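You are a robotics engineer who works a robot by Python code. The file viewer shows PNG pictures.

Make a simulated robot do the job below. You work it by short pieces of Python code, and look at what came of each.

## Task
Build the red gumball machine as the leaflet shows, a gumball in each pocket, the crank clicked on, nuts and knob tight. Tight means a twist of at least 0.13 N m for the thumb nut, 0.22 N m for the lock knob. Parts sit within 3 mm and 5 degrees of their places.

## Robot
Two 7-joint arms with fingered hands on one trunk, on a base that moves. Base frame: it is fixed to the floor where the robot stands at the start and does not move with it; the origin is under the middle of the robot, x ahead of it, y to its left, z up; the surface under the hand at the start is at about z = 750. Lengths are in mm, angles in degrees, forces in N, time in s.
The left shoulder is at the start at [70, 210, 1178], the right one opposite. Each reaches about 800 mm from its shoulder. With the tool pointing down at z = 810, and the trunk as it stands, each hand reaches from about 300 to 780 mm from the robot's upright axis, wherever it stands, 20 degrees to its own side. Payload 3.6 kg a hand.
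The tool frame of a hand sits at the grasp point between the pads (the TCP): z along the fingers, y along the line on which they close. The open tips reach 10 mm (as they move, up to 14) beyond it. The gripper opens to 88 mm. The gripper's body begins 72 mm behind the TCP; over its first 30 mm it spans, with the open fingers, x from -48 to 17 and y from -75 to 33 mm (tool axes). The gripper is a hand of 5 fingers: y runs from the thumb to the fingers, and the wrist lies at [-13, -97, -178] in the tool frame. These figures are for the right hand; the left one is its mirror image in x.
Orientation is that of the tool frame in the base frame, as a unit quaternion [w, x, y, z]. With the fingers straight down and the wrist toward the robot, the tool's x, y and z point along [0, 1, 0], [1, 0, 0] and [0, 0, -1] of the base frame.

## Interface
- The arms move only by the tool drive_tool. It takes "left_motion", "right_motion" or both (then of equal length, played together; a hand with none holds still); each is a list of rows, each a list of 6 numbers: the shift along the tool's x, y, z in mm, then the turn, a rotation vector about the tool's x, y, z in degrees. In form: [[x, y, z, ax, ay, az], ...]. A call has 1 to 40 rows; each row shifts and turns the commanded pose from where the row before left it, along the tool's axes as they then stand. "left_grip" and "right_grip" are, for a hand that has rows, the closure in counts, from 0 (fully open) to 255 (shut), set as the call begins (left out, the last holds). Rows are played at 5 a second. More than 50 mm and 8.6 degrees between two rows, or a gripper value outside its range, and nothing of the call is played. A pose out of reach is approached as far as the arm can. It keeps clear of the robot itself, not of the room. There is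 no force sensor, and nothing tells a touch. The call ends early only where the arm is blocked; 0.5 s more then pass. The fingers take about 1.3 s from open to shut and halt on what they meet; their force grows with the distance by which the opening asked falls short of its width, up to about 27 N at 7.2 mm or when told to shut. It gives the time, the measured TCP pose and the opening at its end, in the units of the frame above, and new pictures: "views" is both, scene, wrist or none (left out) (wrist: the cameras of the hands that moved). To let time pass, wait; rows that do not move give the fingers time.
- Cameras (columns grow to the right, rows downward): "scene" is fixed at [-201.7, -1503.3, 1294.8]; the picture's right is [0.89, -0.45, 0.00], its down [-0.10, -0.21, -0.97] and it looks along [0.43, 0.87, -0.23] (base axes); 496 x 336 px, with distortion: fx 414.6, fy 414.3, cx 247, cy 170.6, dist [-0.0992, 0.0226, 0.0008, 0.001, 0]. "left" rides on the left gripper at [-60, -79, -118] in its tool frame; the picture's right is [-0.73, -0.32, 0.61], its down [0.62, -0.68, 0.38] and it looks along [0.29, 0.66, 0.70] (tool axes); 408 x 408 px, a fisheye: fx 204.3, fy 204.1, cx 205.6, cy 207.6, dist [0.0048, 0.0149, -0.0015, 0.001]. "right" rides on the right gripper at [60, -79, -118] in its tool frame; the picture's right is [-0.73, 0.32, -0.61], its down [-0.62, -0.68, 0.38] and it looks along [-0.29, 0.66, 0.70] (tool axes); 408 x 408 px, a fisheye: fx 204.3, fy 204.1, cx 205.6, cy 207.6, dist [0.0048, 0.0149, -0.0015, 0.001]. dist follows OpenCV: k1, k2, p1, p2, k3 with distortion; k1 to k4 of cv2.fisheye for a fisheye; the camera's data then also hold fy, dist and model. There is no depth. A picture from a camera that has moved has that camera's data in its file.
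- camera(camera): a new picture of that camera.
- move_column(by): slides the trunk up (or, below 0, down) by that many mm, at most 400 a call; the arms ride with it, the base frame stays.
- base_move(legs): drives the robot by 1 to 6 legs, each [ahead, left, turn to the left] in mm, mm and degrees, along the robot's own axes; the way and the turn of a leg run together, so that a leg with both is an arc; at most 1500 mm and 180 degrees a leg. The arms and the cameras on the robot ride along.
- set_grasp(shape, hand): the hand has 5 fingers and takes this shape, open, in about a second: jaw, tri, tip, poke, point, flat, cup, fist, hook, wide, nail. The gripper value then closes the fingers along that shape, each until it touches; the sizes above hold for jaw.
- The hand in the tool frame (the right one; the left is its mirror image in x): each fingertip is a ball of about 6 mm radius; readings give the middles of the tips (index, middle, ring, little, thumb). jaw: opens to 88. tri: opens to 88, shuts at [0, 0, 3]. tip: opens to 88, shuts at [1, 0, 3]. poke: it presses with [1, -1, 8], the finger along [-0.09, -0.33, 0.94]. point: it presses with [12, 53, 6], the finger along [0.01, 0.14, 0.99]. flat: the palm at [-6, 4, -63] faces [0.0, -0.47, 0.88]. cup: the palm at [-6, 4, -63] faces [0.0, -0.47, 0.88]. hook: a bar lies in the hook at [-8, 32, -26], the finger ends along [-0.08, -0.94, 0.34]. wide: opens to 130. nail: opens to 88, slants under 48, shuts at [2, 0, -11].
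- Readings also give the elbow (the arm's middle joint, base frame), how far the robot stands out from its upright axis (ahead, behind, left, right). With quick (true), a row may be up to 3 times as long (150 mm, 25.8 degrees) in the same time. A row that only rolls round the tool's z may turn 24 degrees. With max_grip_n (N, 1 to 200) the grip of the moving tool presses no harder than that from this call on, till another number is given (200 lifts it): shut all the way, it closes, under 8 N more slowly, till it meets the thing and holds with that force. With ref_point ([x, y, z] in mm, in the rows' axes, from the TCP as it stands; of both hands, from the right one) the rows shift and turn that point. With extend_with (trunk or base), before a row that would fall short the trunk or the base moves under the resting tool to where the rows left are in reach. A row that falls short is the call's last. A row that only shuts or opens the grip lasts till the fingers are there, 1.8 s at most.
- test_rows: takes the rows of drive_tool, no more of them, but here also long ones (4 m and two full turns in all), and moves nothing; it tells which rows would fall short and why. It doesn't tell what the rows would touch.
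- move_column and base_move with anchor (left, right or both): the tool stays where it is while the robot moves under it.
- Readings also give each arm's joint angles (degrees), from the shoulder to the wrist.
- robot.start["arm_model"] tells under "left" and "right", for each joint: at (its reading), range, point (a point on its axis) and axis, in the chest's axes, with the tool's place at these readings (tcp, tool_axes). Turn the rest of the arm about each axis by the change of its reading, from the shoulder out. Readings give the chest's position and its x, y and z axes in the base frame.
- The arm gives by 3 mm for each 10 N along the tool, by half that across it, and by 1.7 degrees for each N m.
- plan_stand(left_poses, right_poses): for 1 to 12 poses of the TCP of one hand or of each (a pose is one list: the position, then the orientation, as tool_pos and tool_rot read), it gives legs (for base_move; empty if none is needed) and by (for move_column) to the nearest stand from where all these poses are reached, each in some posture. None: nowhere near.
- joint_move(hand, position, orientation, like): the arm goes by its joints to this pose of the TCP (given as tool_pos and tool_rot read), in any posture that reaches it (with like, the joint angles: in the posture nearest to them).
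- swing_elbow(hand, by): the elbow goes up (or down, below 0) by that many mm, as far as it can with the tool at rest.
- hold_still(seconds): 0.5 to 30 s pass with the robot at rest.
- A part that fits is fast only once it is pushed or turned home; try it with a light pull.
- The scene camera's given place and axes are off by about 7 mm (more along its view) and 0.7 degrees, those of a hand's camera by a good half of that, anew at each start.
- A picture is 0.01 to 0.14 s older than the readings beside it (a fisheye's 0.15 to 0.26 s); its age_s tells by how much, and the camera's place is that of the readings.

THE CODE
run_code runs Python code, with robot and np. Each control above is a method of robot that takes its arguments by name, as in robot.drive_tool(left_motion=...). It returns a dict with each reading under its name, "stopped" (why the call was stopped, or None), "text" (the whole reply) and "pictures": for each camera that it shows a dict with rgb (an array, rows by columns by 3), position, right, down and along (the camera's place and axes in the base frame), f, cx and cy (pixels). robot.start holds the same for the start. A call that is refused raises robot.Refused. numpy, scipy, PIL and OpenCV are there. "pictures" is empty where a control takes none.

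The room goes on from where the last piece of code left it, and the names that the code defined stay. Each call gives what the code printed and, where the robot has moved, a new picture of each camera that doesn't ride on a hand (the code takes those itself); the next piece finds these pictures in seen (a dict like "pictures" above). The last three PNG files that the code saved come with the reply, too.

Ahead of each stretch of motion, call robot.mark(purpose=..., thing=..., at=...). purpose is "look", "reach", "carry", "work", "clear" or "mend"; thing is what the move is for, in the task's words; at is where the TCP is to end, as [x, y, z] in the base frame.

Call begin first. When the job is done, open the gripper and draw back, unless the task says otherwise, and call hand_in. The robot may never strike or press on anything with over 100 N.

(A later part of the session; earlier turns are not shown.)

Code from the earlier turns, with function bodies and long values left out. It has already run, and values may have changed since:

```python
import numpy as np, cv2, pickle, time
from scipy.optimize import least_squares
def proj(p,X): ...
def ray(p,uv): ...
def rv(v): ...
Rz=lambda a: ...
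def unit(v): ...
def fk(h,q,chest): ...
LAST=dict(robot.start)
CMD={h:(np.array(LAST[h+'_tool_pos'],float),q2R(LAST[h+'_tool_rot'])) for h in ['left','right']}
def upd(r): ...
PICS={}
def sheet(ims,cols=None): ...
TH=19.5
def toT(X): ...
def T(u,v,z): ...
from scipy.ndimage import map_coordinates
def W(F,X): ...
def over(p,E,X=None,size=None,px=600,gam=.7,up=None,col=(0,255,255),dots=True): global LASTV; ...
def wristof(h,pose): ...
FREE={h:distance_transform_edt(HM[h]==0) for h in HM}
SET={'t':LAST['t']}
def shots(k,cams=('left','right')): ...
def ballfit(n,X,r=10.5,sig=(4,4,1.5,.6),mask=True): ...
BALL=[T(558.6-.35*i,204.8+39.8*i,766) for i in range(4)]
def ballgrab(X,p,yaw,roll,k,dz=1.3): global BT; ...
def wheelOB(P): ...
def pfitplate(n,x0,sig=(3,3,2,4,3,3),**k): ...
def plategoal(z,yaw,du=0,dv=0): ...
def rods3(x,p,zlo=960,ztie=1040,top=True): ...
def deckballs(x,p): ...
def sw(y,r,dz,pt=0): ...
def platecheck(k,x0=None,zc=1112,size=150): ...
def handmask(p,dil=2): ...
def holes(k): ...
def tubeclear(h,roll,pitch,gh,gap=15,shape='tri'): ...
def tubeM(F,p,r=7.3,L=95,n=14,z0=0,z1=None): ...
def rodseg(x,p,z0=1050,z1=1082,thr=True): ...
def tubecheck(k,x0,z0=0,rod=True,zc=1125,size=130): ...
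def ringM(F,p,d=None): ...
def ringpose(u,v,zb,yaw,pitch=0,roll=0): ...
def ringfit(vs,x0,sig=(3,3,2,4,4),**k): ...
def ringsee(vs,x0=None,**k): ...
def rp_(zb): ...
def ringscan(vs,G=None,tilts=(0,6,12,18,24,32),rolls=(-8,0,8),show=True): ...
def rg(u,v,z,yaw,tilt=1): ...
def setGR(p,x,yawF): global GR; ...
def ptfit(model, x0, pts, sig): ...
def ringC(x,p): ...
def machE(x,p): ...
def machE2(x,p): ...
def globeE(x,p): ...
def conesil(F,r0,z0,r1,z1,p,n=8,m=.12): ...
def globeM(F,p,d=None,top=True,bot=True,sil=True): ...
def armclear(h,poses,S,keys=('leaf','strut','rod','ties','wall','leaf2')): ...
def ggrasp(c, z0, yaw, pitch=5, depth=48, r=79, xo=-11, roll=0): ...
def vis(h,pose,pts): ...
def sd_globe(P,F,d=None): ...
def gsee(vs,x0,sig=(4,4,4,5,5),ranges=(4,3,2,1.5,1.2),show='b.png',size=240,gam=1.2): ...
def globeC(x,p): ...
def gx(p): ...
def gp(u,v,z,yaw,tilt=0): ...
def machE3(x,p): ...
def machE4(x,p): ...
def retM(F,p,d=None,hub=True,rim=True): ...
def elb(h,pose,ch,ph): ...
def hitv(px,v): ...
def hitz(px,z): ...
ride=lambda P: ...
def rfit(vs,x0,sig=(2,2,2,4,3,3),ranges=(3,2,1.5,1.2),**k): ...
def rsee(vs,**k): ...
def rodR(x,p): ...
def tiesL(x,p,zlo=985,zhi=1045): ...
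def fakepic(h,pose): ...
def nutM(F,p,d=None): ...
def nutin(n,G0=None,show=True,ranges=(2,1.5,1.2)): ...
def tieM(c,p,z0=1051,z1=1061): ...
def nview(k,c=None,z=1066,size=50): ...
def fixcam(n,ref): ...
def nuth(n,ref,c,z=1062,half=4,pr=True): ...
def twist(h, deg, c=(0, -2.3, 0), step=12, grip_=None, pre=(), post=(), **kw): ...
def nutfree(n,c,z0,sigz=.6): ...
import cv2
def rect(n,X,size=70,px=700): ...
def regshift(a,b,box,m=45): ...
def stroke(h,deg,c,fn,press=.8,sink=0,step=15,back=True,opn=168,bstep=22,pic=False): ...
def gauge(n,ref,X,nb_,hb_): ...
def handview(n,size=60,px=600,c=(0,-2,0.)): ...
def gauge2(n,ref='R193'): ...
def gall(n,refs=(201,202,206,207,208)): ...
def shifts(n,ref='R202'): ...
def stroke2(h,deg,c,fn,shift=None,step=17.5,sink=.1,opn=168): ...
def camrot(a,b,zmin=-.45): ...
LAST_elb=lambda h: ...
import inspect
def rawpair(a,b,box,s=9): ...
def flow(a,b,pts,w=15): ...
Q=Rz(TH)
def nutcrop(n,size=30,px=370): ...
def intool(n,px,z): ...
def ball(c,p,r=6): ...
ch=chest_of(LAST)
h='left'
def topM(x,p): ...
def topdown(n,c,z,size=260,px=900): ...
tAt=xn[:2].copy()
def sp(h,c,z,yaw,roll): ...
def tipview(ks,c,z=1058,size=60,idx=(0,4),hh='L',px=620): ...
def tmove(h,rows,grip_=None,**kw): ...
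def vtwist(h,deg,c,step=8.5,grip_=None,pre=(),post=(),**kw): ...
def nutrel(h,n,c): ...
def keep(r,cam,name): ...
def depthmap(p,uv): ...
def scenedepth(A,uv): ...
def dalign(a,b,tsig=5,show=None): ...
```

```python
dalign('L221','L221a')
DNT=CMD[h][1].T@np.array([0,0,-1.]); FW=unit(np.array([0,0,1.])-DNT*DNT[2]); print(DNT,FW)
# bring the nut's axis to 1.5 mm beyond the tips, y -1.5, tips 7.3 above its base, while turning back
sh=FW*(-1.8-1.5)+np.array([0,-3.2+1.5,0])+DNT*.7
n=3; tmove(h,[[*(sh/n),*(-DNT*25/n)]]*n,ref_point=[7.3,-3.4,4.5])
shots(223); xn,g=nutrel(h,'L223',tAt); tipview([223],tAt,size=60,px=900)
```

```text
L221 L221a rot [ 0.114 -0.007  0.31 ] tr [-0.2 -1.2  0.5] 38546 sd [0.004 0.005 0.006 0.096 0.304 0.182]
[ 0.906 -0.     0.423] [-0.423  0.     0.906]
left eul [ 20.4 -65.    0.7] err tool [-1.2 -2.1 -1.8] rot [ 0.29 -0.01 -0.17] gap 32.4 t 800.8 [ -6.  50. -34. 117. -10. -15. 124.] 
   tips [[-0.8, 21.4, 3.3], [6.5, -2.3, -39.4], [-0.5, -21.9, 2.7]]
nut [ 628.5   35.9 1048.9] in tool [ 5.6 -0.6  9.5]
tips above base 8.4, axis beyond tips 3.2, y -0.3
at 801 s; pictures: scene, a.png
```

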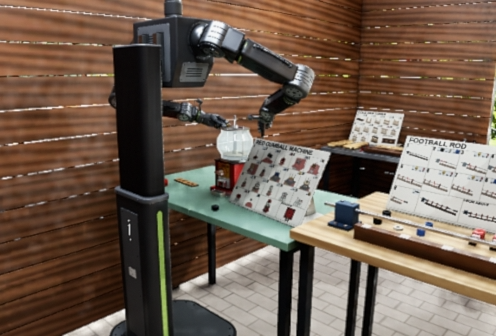

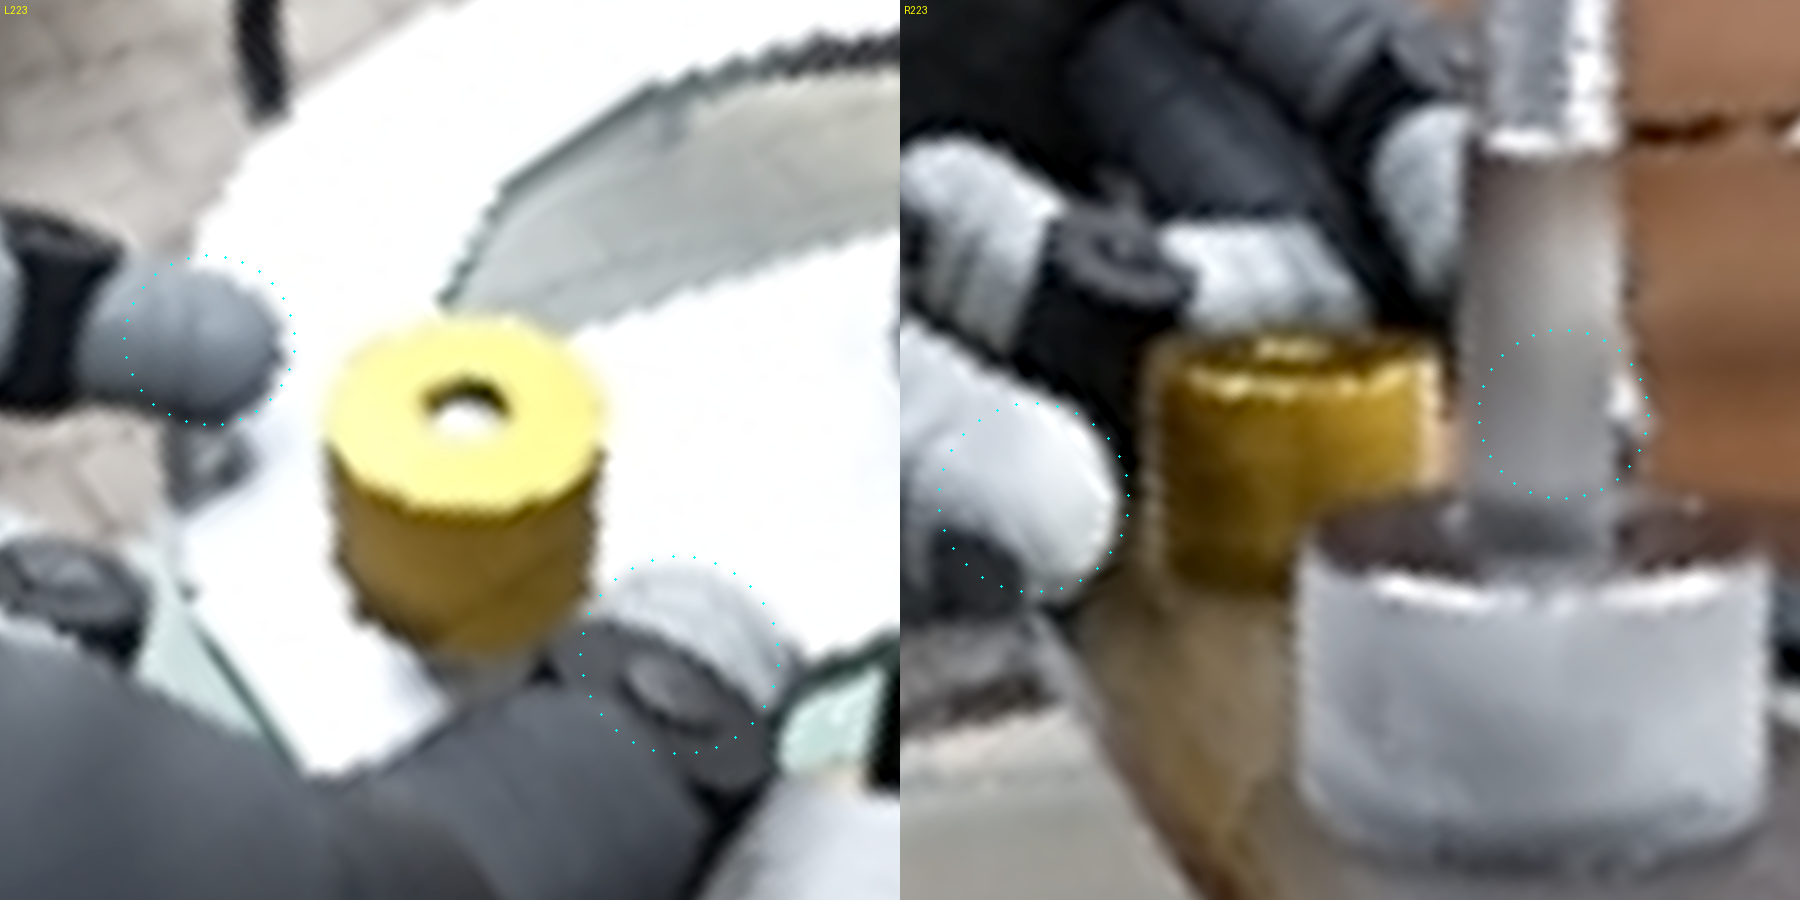

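```python
tmove(h,[[*(FW*2.7+DNT*1.0),0,0,0]]); shots(224); xn,g=nutrel(h,'L224',tAt)
tmove(h,[[0]*6]*8,255,max_grip_n=5); shots(225); print(np.array(PICS['L225']['tips'])[[0,4]].tolist())
dalign('L224','L225'); dalign('R224','R225'); tipview([224,225],tAt)
```

```text
left eul [ 20.4 -65.2   0.7] err tool [-1.5 -1.2 -2.1] rot [ 0.37 -0.2  -0.16] gap 32.9 t 802.1 [ -5.  50. -34. 116. -10. -15. 124.] 
   tips [[-0.8, 21.4, 3.3], [6.5, -2.3, -39.4], [-0.4, -23.0, 3.1]]
nut [ 628.3   35.7 1049.1] in tool [ 6.  -1.7  6.6]
tips above base 7.3, axis beyond tips 1.1, y -0.9
left eul [ 20.6 -65.1   0.6] err tool [-0.5 -0.3 -3.8] rot [ 0.05 -0.11 -0.26] gap 8.9 t 804.9 [ -5.  50. -34. 117. -10. -15. 124.] 
   tips [[-1.1, 4.8, 4.3], [7.1, -3.2, -41.2], [-1.3, -16.8, 2.0]]
[[-1.7, 6.2, 3.6], [-0.7, -14.2, 2.2]]
L224 L225 rot [-0.027 -0.065  0.192] tr [-0.3  1.1 -0.2] 42498 sd [0.008 0.004 0.005 0.066 0.187 0.089]
R224 R225 rot [-0.036  0.001  0.002] tr [0.1 0.8 0.1] 34119 sd [0.003 0.003 0.002 0.013 0.007 0.027]
at 805 s; pictures: scene, a.png
```

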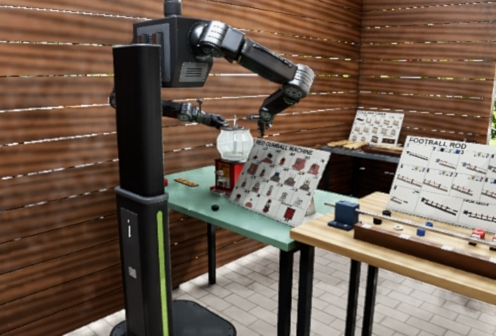

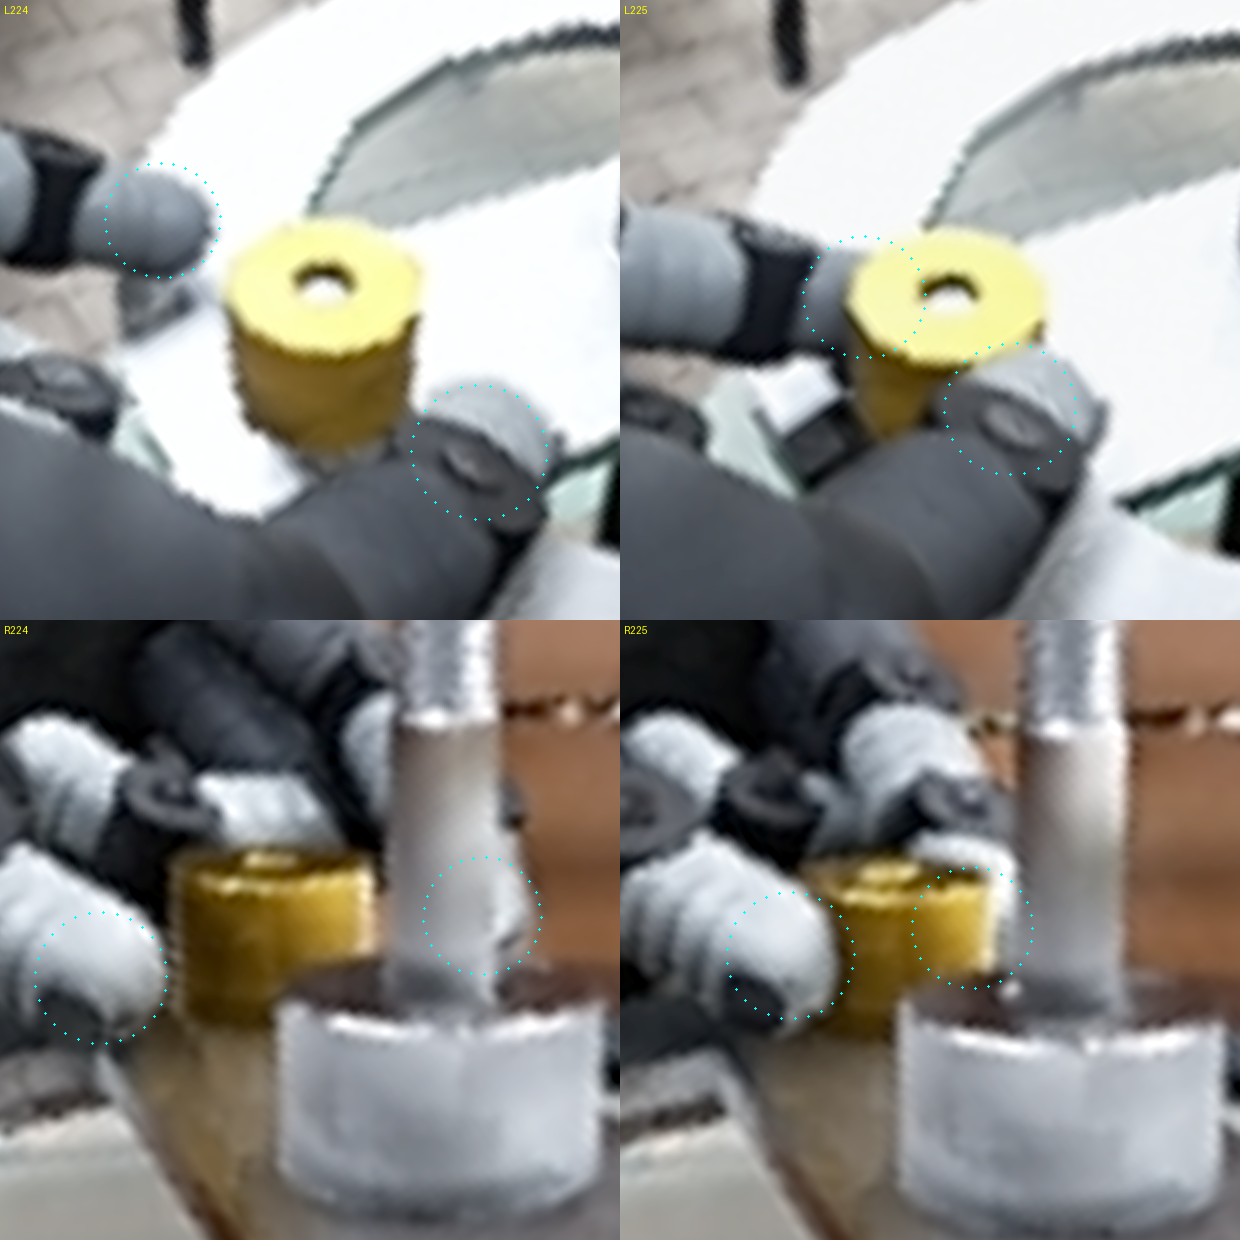

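```python
def circumR(t):
    a,b,c=[np.array(x[:2]) for x in t]; A=2*np.array([b-a,c-a]); o=np.linalg.solve(A,[b@b-a@a,c@c-a@a]); return o.round(1),round(float(np.linalg.norm(a-o)),1)
last=None
for k,p in PICS.items():
    if k[0] in 'LR' and k[1:4].isdigit() and 150<=int(k[1:4])<=187 and 'tips' in p:
        t=np.array(p['tips'])
        if t[0,1]-t[4,1]<40: print(k,t[[0,1,4]].tolist(),circumR(t[[0,1,4]]))
```

```text
L150 [[-3.7, 6.8, -10.3], [7.2, -2.3, -49.1], [-2.1, -10.4, -12.5]] (array([-1.5, -1.7]), 8.7)
L151 [[-3.7, 6.8, -10.3], [7.2, -2.3, -49.1], [-2.1, -10.4, -12.5]] (array([-1.5, -1.7]), 8.7)
L152 [[-2.6, 5.6, -10.2], [7.2, -2.3, -49.1], [-2.3, -9.3, -12.2]] (array([-0.5, -1.8]), 7.7)
R152 [[0.2, 20.4, 3.3], [-7.2, -3.8, -40.6], [-0.4, -19.0, 2.4]] (array([22.5,  0.4]), 30.0)
L153 [[-2.6, 5.6, -10.2], [7.2, -2.3, -49.1], [-2.8, -10.2, -11.9]] (array([-0.9, -2.3]), 8.1)
R153 [[0.2, 20.4, 3.3], [-7.2, -3.8, -40.6], [-0.4, -19.0, 2.4]] (array([22.5,  0.4]), 30.0)
L154 [[-2.6, 5.6, -10.2], [7.2, -2.3, -49.1], [-2.8, -10.2, -11.9]] (array([-0.9, -2.3]), 8.1)
R154 [[0.2, 20.4, 3.3], [-7.2, -3.8, -40.6], [-0.4, -19.0, 2.4]] (array([22.5,  0.4]), 30.0)
L155 [[-2.8, 5.1, -10.1], [7.2, -2.3, -49.1], [-2.7, -10.4, -12.0]] (array([-0.8, -2.6]), 8.0)
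R155 [[0.2, 20.4, 3.3], [-7.2, -3.8, -40.6], [-0.4, -19.0, 2.4]] (array([22.5,  0.4]), 30.0)
L156 [[-2.8, 5.1, -10.1], [7.2, -2.3, -49.1], [-2.7, -10.4, -12.0]] (array([-0.8, -2.6]), 8.0)
R156 [[0.2, 20.4, 3.3], [-7.2, -3.8, -40.6], [-0.4, -19.0, 2.4]] (array([22.5,  0.4]), 30.0)
L157 [[-2.8, 5.1, -10.1], [7.2, -2.3, -49.1], [-2.7, -10.4, -12.0]] (array([-0.8, -2.6]), 8.0)
R157 [[0.2, 20.4, 3.3], [-7.2, -3.8, -40.6], [-0.4, -19.0, 2.4]] (array([22.5,  0.4]), 30.0)
L158 [[-2.9, 18.2, -10.0], [8.2, -4.1, -40.3], [-2.7, -18.1, -10.9]] (array([-11.5,   0. ]), 20.1)
R158 [[0.2, 20.4, 3.3], [-7.2, -3.8, -40.6], [-0.4, -19.0, 2.4]] (array([22.5,  0.4]), 30.0)
L159 [[-2.9, 18.2, -10.0], [8.2, -4.1, -40.3], [-2.7, -18.1, -10.9]] (array([-11.5,   0. ]), 20.1)
L160 [[-2.9, 18.2, -10.0], [8.2, -4.1, -40.3], [-2.7, -18.1, -10.9]] (array([-11.5,   0. ]), 20.1)
L161 [[-2.9, 18.2, -10.0], [8.2, -4.1, -40.3], [-2.7, -18.1, -10.9]] (array([-11.5,   0. ]), 20.1)
L162 [[-2.9, 18.2, -10.0], [8.2, -4.1, -40.3], [-2.7, -18.1, -10.9]] (array([-11.5,   0. ]), 20.1)
R162 [[6.7, 5.6, 1.8], [-9.1, 4.2, 0.7], [2.6, -6.0, 0.9]] (array([-0.9,  1.8]), 8.5)
L163 [[-2.9, 18.2, -10.0], [8.2, -4.1, -40.3], [-2.7, -18.1, -10.9]] (array([-11.5,   0. ]), 20.1)
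R163 [[4.0, 5.2, 2.0], [-9.1, 4.2, 0.7], [1.6, -4.8, 0.5]] (array([-2.3,  1.4]), 7.3)
L164 [[-2.9, 18.2, -10.0], [8.2, -4.1, -40.3], [-2.7, -18.1, -10.9]] (array([-11.5,   0. ]), 20.1)
R164 [[5.5, 6.3, 2.1], [-9.9, 4.7, 1.0], [1.8, -3.9, -0.1]] (array([-2. ,  3.2]), 8.1)
L165 [[-2.9, 18.2, -10.0], [8.2, -4.1, -40.3], [-2.7, -18.1, -10.9]] (array([-11.5,   0. ]), 20.1)
R165 [[4.0, 5.7, 2.5], [-9.9, 4.7, 1.0], [1.0, -3.7, 0.9]] (array([-2.8,  2.7]), 7.4)
L166 [[-2.9, 18.2, -10.0], [8.2, -4.1, -40.3], [-2.7, -18.1, -10.9]] (array([-11.5,   0. ]), 20.1)
R166 [[5.7, 5.2, 2.4], [-9.9, 4.3, 1.8], [1.0, -3.7, 0.9]] (array([-2. ,  3.6]), 7.9)
L167 [[-2.9, 18.2, -10.0], [8.2, -4.1, -40.3], [-2.7, -18.1, -10.9]] (array([-11.5,   0. ]), 20.1)
R167 [[5.7, 5.2, 2.4], [-10.3, 3.8, 1.3], [1.0, -3.7, 0.9]] (array([-2.2,  3.7]), 8.1)
L168 [[-2.9, 18.2, -10.0], [8.2, -4.1, -40.3], [-2.7, -18.1, -10.9]] (array([-11.5,   0. ]), 20.1)
R168 [[4.8, 5.9, 1.8], [-12.5, 4.1, 1.3], [1.0, -3.7, 0.9]] (array([-3.7,  3.7]), 8.8)
L169 [[-2.9, 18.2, -10.0], [8.2, -4.1, -40.3], [-2.7, -18.1, -10.9]] (array([-11.5,   0. ]), 20.1)
R169 [[4.8, 5.9, 1.8], [-9.6, 4.9, 1.8], [1.0, -3.7, 0.9]] (array([-2.2,  3.1]), 7.6)
L170 [[-2.9, 18.2, -10.0], [8.2, -4.1, -40.3], [-2.7, -18.1, -10.9]] (array([-11.5,   0. ]), 20.1)
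L171 [[-2.9, 18.2, -10.0], [8.2, -4.1, -40.3], [-2.7, -18.1, -10.9]] (array([-11.5,   0. ]), 20.1)
R173 [[7.2, 13.7, 3.6], [-8.1, 12.5, 2.9], [0.2, -14.8, 2.2]] (array([0.6, 0.2]), 15.0)
R174 [[7.2, 13.7, 3.6], [-8.1, 12.5, 2.9], [0.2, -14.8, 2.2]] (array([0.6, 0.2]), 15.0)
L175 [[-2.9, 18.2, -10.0], [8.2, -4.0, -39.2], [-2.7, -18.1, -10.9]] (array([-11.5,   0. ]), 20.1)
R175 [[6.5, 13.0, 3.4], [-7.5, 13.0, 3.1], [0.2, -14.8, 2.2]] (array([-0.5, -0. ]), 14.8)
L176 [[-2.9, 18.2, -10.0], [8.2, -4.0, -39.2], [-2.7, -18.1, -10.9]] (array([-11.5,   0. ]), 20.1)
R176 [[6.5, 13.0, 3.4], [-7.5, 13.0, 3.1], [0.2, -14.8, 2.2]] (array([-0.5, -0. ]), 14.8)
L177 [[-2.9, 18.2, -10.0], [8.2, -4.0, -39.2], [-2.7, -18.1, -10.9]] (array([-11.5,   0. ]), 20.1)
R177 [[6.5, 13.0, 3.4], [-7.5, 13.0, 3.1], [0.2, -14.8, 2.2]] (array([-0.5, -0. ]), 14.8)
L178 [[-2.9, 18.2, -10.0], [8.2, -4.0, -39.2], [-2.7, -18.1, -10.9]] (array([-11.5,   0. ]), 20.1)
R178 [[6.5, 13.0, 3.4], [-7.5, 13.0, 3.1], [0.2, -14.8, 2.2]] (array([-0.5, -0. ]), 14.8)
L179 [[-2.9, 18.2, -10.0], [8.2, -4.0, -39.2], [-2.7, -18.1, -10.9]] (array([-11.5,   0. ]), 20.1)
R179 [[6.5, 13.0, 3.4], [-7.4, 11.9, 3.1], [0.2, -14.8, 2.2]] (array([ 0.6, -0.3]), 14.5)
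L180 [[-2.9, 18.2, -10.0], [8.2, -4.0, -39.2], [-2.7, -18.1, -10.9]] (array([-11.5,   0. ]), 20.1)
R180 [[6.5, 13.0, 3.4], [-7.4, 11.9, 3.1], [0.2, -14.8, 2.2]] (array([ 0.6, -0.3]), 14.5)
L181 [[-2.9, 18.2, -10.0], [8.2, -4.0, -39.2], [-2.7, -18.1, -10.9]] (array([-11.5,   0. ]), 20.1)
R181 [[6.5, 13.0, 3.4], [-7.4, 11.9, 3.1], [0.2, -14.8, 2.2]] (array([ 0.6, -0.3]), 14.5)
L184 [[-7.6, 9.6, 2.5], [7.3, 7.8, 2.8], [-0.3, -15.3, 2.1]] (array([-1.5, -2.1]), 13.2)
L185 [[-6.9, 9.5, 2.2], [8.4, 8.0, 2.8], [-0.3, -15.3, 2.1]] (array([-0.3, -2. ]), 13.3)
L186 [[-6.9, 9.5, 2.2], [8.4, 8.0, 2.8], [-0.3, -15.3, 2.1]] (array([-0.3, -2. ]), 13.3)
L187 [[-6.9, 9.5, 2.2], [8.4, 8.0, 2.8], [-0.3, -15.3, 2.1]] (array([-0.3, -2. ]), 13.3)
at 805 s; pictures: none, as the robot has not moved
```

```python
def series(k,n=2,dt=1.0,ref='224'):
    for i in range(n):
        upd(robot.hold_still(seconds=dt)); SET['t']=LAST['t']; nm='%d%s'%(k,'abcdefgh'[i]); shots(nm)
        print(nm,LAST['t'],np.array(PICS['L'+nm]['tips'])[[0,4]].tolist()); dalign('L'+ref,'L'+nm); dalign('R'+ref,'R'+nm)
series(225)
tipview([225,'225a','225b'],tAt,size=45)
```

```text
225a 808.8 [[-2.8, 4.7, 4.4], [-2.1, -14.6, 2.9]]
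L224 L225a rot [-0.016 -0.027  0.227] tr [-0.2  1.  -0.3] 42498 sd [0.008 0.004 0.005 0.064 0.177 0.086]
R224 R225a rot [-0.031  0.01   0.001] tr [0.3 0.5 0. ] 34119 sd [0.003 0.003 0.002 0.015 0.007 0.03 ]
225b 812.2 [[-2.8, 4.7, 4.4], [0.2, -11.6, 1.3]]
L224 L225b rot [-0.175 -0.277  0.222] tr [-1.1  3.6 -1. ] 42498 sd [0.008 0.004 0.005 0.068 0.194 0.091]
R224 R225b rot [-0.05   0.003  0.001] tr [0.  1.  0.1] 34119 sd [0.003 0.003 0.002 0.014 0.007 0.028]
at 812 s; pictures: scene, a.png
```

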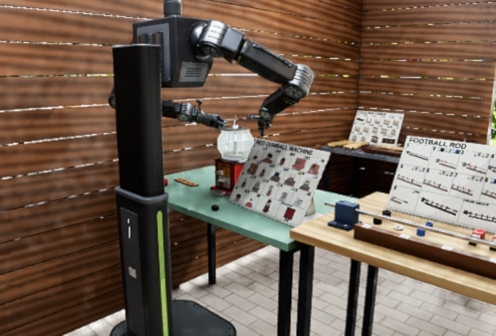

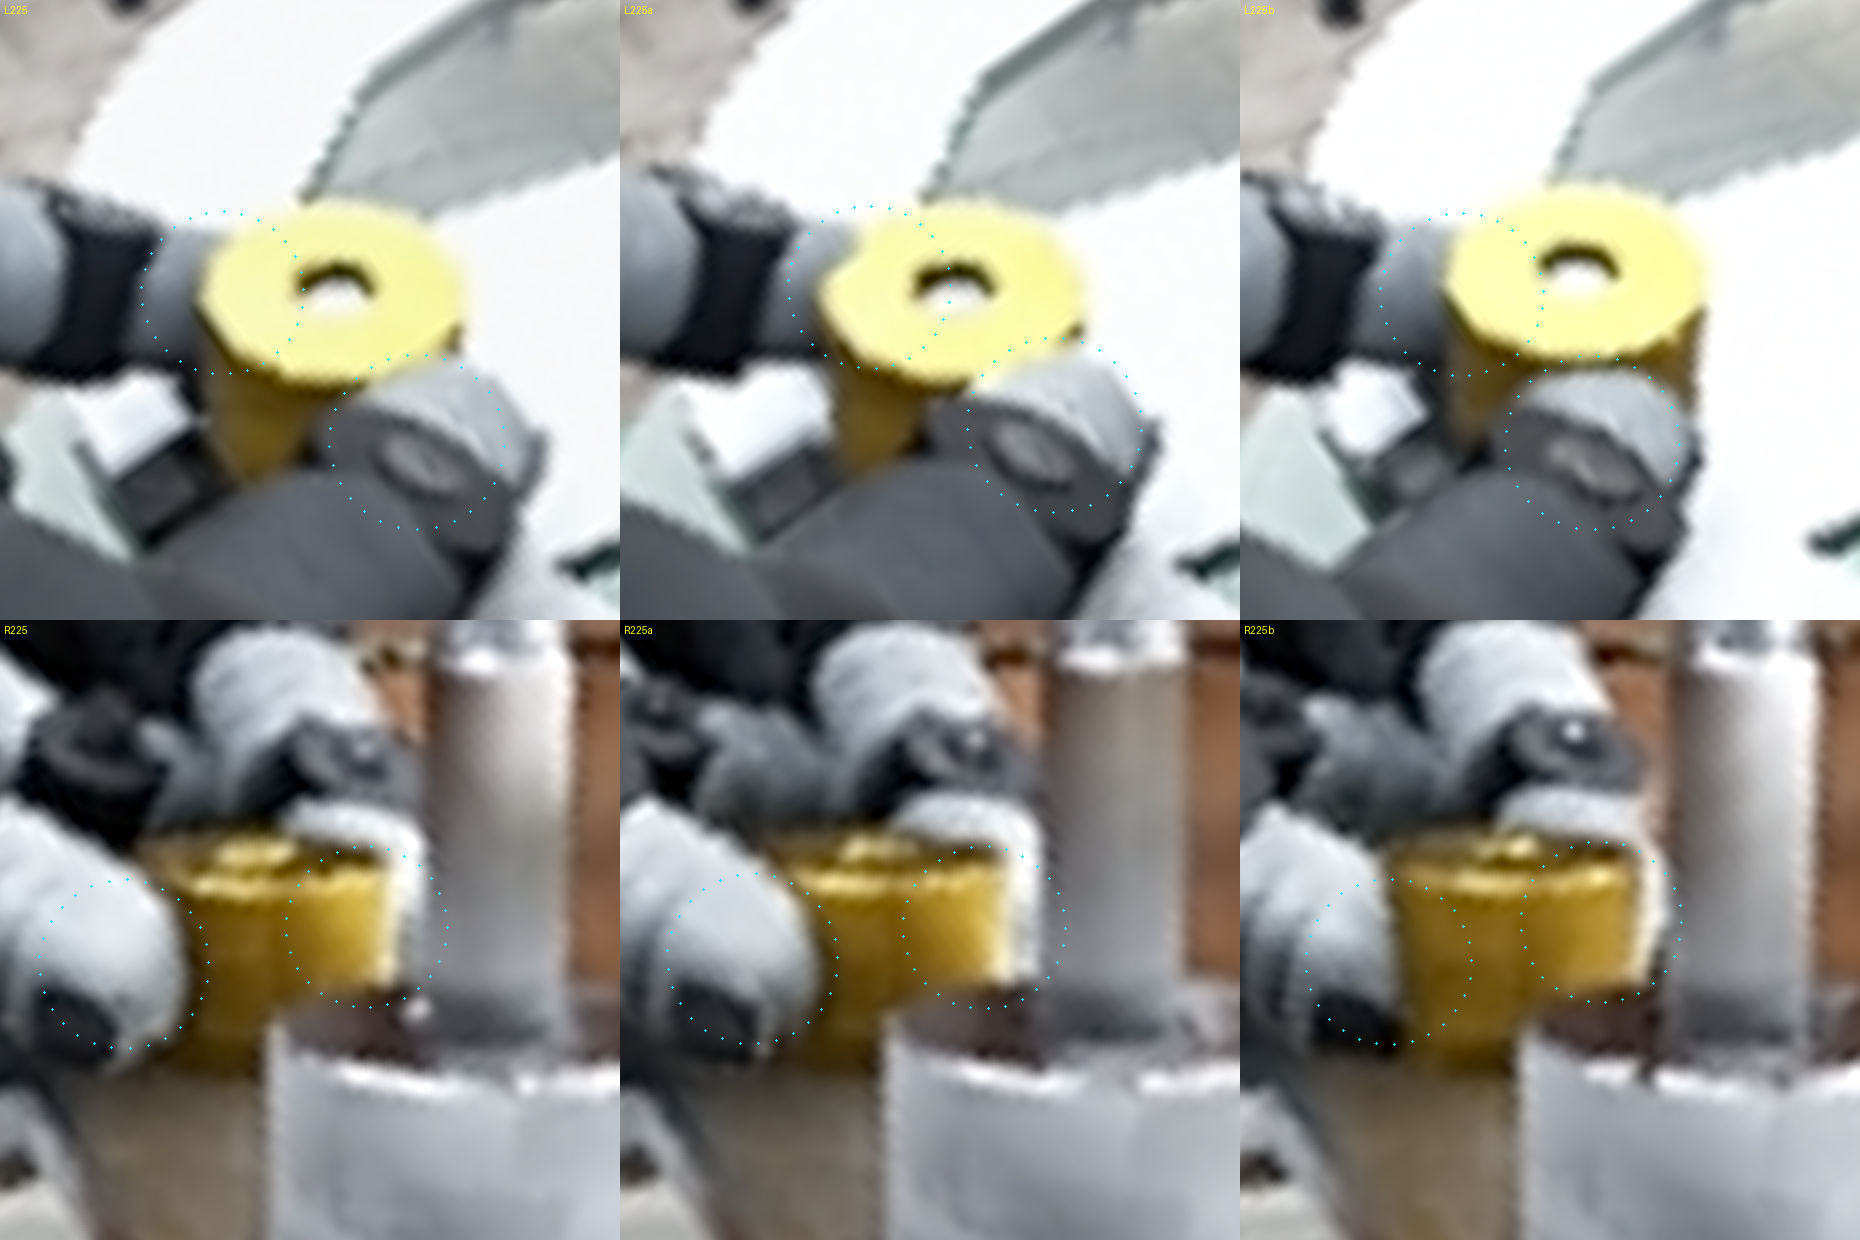

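```python
seen_=set()
for k,p in PICS.items():
    if k[0] in 'LR' and 'tips' in p:
        t=np.array(p['tips'])
        if t[1,2]<-25 and t[0,1]-t[4,1]<42:
            key=(k[0],round(t[0,1]-t[4,1]))
            if key not in seen_: print(k,t[[0,4]].tolist(),round(float(np.linalg.norm(t[0]-t[4])),1))
            seen_.add(key)
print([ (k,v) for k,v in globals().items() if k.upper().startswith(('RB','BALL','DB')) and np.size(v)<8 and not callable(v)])
sheet([over(n,[ball(W(PICS[n]['toolb'],np.array(t,float)),PICS[n]) for t in np.array(PICS[n]['tips'])[[0,1,4]]],X=CMD_X,px=460,size=45,gam=.8) for n,CMD_X in [(n,W(PICS[n]['toolb'],np.array([0,-2,4.]))) for n in ('L186','L194p','L204c','L207c','L209a','L209d','L210c','L212c')]],4).save('a.png')
```

```text
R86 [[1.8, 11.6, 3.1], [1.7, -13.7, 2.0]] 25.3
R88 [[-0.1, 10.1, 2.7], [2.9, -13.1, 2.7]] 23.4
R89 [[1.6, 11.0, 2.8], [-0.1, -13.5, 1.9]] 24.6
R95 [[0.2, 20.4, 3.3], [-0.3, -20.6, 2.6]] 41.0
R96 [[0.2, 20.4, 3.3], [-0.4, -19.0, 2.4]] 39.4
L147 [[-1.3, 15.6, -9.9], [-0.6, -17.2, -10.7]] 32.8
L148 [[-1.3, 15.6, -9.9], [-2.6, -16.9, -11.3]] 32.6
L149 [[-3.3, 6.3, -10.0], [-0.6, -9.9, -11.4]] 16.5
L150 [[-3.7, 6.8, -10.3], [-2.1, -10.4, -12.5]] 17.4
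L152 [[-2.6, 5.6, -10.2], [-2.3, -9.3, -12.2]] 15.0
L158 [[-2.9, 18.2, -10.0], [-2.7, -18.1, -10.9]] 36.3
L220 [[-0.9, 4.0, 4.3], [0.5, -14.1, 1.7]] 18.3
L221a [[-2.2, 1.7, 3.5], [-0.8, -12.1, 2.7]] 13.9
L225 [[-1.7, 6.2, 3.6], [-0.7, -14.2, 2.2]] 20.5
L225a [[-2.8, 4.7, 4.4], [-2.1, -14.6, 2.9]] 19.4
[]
at 812 s; pictures: a.png
```

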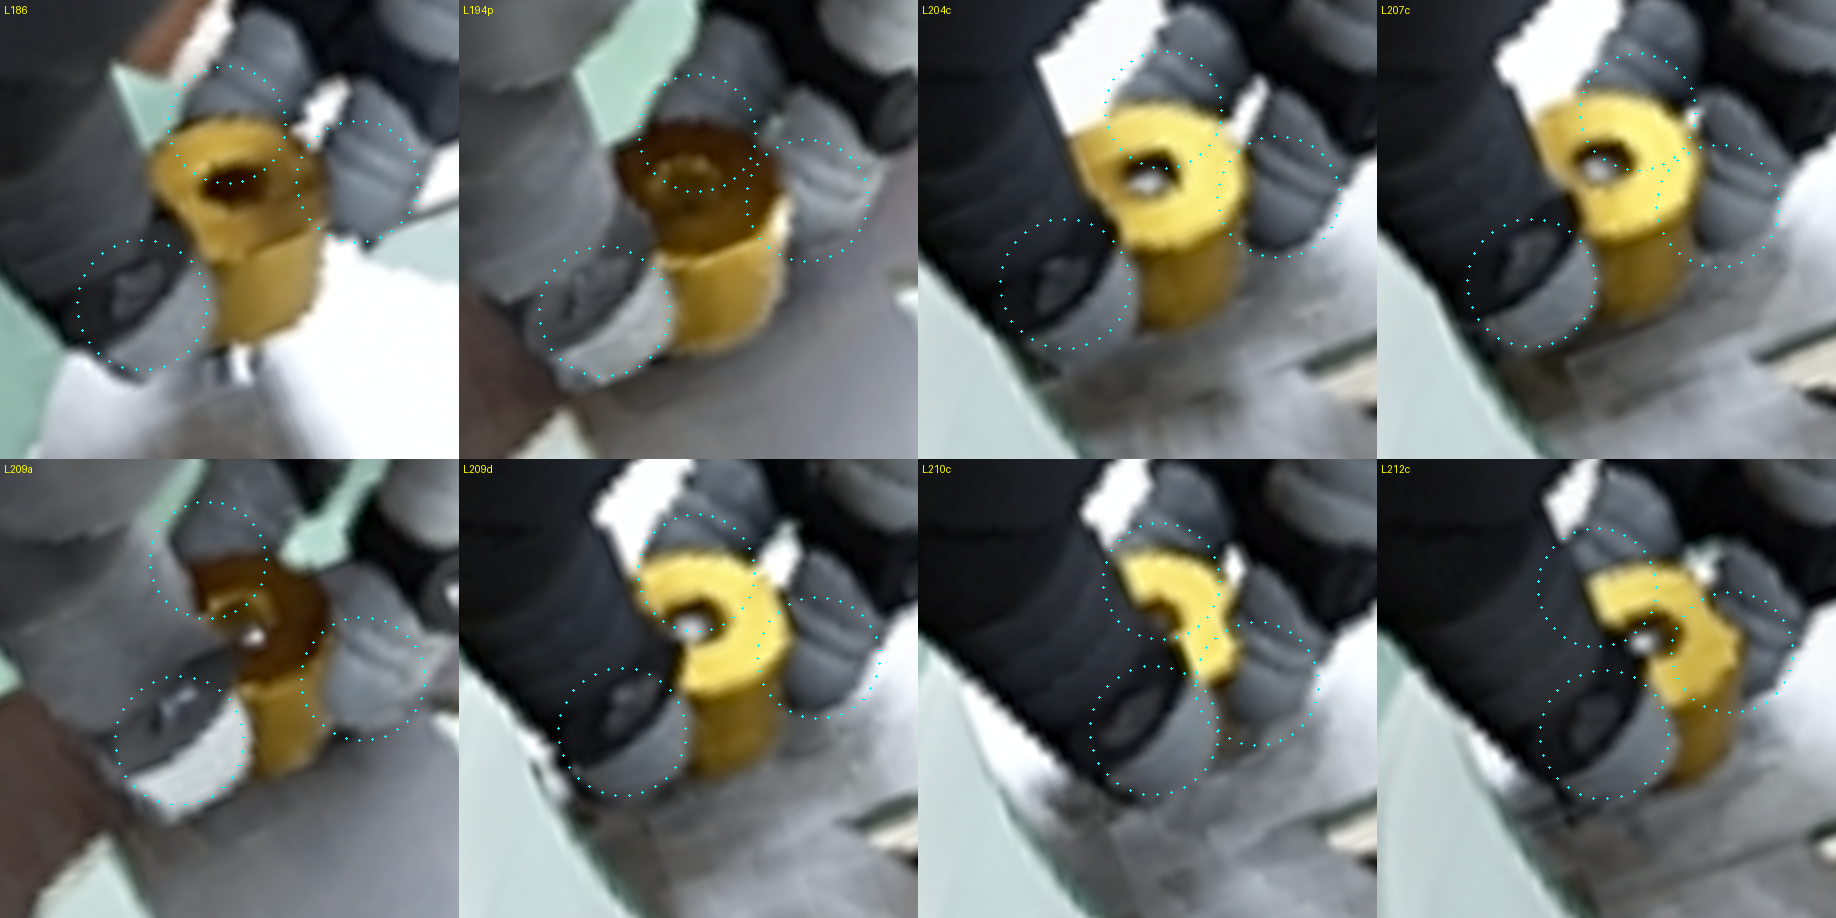

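```python
sheet([over(n,[ball(W(PICS[n]['toolb'],np.array(t,float)),PICS[n]) for t in np.array(PICS[n]['tips'])[[0,4]]],X=W(PICS[n]['toolb'],np.array([0,-2,4.])),px=600,size=50,gam=.8) for n in ('R86','R88','R89','L220','L225a','L224')],3).save('a.png')
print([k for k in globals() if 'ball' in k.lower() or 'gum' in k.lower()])
```

```text
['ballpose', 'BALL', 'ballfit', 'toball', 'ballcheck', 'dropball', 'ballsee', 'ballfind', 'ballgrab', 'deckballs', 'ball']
at 812 s; pictures: a.png
```

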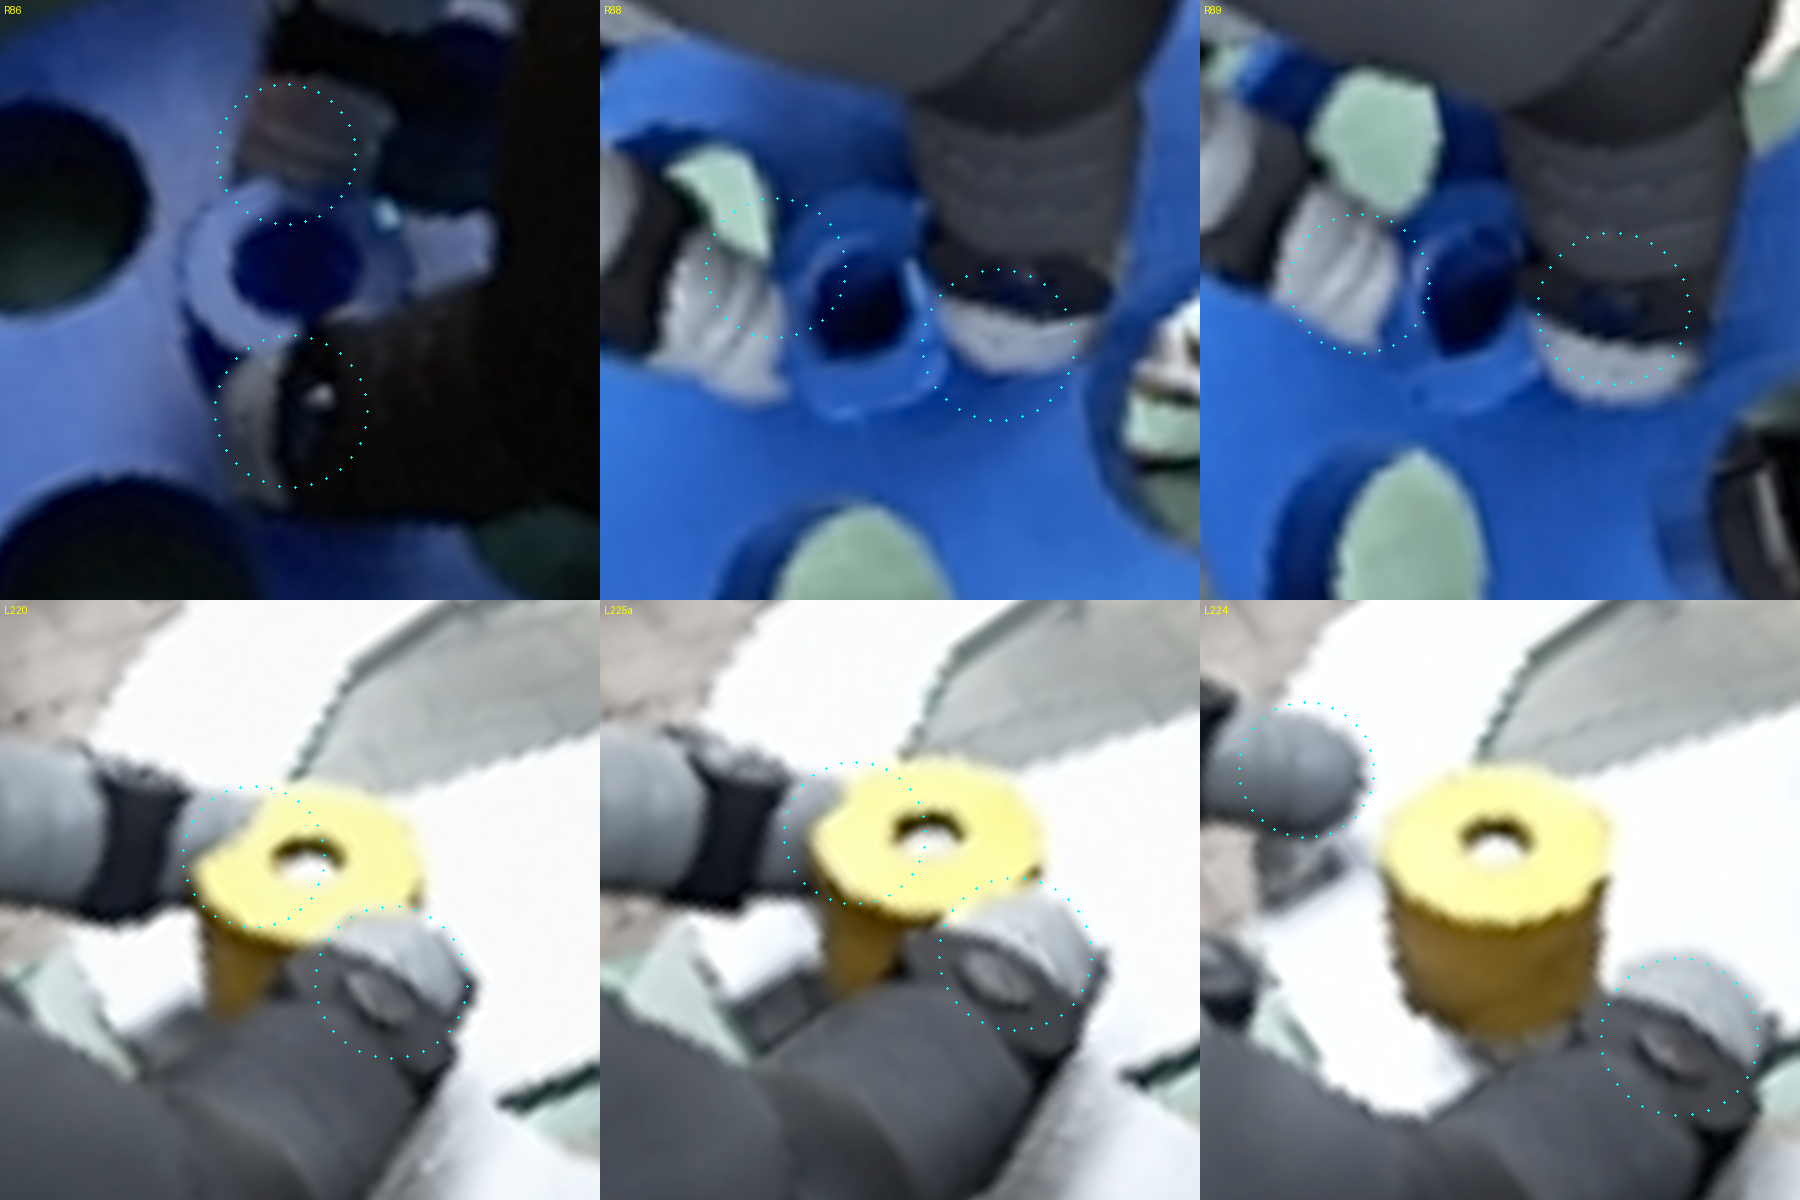

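```python
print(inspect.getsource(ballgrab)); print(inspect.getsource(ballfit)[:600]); print(BALL)
for k,p in PICS.items():
    if k[0] in 'LR' and k[1:4].isdigit() and 97<=int(k[1:4])<=146 and 'tips' in p:
        t=np.array(p['tips'])
        if t[0,1]-t[4,1]<34: print(k,t[[0,1,4]].tolist(),circumR(t[[0,1,4]]))
```

```text
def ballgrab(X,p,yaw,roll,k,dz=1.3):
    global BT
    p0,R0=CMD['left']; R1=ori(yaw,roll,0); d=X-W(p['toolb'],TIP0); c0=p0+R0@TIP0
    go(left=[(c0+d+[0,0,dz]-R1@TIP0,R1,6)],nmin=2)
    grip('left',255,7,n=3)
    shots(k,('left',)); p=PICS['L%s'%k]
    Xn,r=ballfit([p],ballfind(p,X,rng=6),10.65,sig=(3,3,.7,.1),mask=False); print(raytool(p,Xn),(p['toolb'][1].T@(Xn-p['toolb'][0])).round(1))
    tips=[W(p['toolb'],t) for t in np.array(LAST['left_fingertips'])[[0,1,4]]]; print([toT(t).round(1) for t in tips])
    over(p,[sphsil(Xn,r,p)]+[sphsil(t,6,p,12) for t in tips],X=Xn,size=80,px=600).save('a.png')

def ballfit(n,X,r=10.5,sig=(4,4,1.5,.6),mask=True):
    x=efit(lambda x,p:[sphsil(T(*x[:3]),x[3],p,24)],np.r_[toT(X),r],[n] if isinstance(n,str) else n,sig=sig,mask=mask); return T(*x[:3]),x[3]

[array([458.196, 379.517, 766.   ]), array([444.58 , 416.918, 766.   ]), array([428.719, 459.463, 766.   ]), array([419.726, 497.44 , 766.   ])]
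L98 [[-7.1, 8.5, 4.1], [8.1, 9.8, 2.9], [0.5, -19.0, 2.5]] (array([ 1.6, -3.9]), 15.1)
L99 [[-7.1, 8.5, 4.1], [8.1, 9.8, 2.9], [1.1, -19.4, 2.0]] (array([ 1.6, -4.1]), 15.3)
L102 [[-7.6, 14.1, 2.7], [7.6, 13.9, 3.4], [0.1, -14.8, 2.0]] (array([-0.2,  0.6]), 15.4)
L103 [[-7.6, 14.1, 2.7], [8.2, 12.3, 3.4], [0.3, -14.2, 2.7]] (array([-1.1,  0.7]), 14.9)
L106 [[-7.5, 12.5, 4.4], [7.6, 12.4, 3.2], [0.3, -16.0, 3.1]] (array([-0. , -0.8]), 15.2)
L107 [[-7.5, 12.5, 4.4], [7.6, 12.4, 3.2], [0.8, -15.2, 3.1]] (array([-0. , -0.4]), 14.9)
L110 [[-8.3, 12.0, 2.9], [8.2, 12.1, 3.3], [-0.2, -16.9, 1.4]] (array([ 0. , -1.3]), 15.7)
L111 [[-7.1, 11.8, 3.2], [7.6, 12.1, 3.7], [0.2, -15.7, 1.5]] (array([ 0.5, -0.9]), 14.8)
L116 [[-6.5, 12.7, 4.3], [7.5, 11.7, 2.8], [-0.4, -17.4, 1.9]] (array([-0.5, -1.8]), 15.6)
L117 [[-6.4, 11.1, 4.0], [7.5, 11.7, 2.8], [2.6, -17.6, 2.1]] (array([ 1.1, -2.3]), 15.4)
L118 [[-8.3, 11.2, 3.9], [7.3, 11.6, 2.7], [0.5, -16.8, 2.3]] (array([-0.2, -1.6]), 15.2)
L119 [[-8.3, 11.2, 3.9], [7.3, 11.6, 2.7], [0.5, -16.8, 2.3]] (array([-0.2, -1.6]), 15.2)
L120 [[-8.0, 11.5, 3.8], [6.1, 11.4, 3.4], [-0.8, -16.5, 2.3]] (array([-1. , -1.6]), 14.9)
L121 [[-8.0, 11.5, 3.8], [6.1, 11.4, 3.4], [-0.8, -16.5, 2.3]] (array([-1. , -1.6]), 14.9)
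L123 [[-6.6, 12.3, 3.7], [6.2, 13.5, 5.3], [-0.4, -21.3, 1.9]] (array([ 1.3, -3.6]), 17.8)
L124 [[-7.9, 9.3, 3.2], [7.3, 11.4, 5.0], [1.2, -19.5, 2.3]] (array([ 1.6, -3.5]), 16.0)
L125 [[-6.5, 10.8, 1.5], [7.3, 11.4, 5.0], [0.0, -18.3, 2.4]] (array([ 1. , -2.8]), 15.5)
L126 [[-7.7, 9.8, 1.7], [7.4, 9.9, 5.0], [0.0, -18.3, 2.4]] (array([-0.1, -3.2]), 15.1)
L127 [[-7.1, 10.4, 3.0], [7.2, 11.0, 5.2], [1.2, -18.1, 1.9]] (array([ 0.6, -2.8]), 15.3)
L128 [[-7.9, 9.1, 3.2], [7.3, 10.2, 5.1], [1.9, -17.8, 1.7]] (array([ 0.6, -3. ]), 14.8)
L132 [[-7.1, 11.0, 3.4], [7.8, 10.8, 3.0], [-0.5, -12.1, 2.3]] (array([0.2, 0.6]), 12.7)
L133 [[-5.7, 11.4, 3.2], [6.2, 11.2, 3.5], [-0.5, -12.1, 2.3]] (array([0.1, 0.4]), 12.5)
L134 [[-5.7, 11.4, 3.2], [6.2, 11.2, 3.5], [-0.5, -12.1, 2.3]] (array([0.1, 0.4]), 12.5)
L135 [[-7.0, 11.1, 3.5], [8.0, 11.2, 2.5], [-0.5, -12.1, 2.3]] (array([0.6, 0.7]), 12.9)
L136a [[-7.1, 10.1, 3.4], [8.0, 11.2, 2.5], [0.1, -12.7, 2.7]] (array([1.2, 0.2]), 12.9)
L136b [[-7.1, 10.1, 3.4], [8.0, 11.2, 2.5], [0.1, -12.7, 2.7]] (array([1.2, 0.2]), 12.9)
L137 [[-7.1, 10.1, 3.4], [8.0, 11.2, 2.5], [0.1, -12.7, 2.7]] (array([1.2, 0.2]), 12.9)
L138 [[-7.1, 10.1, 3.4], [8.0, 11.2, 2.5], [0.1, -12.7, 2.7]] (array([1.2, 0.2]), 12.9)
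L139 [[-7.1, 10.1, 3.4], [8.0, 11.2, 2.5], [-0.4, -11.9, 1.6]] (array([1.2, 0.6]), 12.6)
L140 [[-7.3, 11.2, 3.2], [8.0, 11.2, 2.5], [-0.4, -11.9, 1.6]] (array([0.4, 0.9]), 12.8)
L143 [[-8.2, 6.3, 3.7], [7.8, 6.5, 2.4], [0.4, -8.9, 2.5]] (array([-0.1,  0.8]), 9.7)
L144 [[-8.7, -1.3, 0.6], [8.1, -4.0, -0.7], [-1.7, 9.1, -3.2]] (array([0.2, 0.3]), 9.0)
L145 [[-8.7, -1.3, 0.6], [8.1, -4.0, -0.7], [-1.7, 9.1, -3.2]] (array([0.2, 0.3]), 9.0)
at 812 s; pictures: none, as the robot has not moved
```

```python
tmove(h,[[0]*6]*6,255,max_grip_n=2); shots(226); print(np.array(PICS['L226']['tips'])[[0,4]].tolist())
tipview(['225b',226],tAt,size=45)
dalign('L224','L226'); dalign('R224','R226');
```

```text
left eul [ 19.7 -65.2  -0.6] err tool [-0.   0.8 -7.2] rot [-0.3  -0.15  0.14] gap 2.2 t 816.4 [ -6.  50. -33. 117. -10. -15. 124.] 
   tips [[-3.1, -0.1, 2.3], [7.9, -2.9, -42.6], [-0.3, -11.0, 1.9]]
[[-2.0, -1.6, 2.1], [0.0, -9.2, 2.3]]
L224 L226 rot [-0.063 -0.377  0.385] tr [-2.   5.1  0.2] 42498 sd [0.008 0.004 0.005 0.068 0.194 0.093]
R224 R226 rot [-0.079 -0.008  0.   ] tr [-0.2  1.5  0.2] 34119 sd [0.003 0.004 0.002 0.015 0.007 0.029]
at 817 s; pictures: scene, a.png
```

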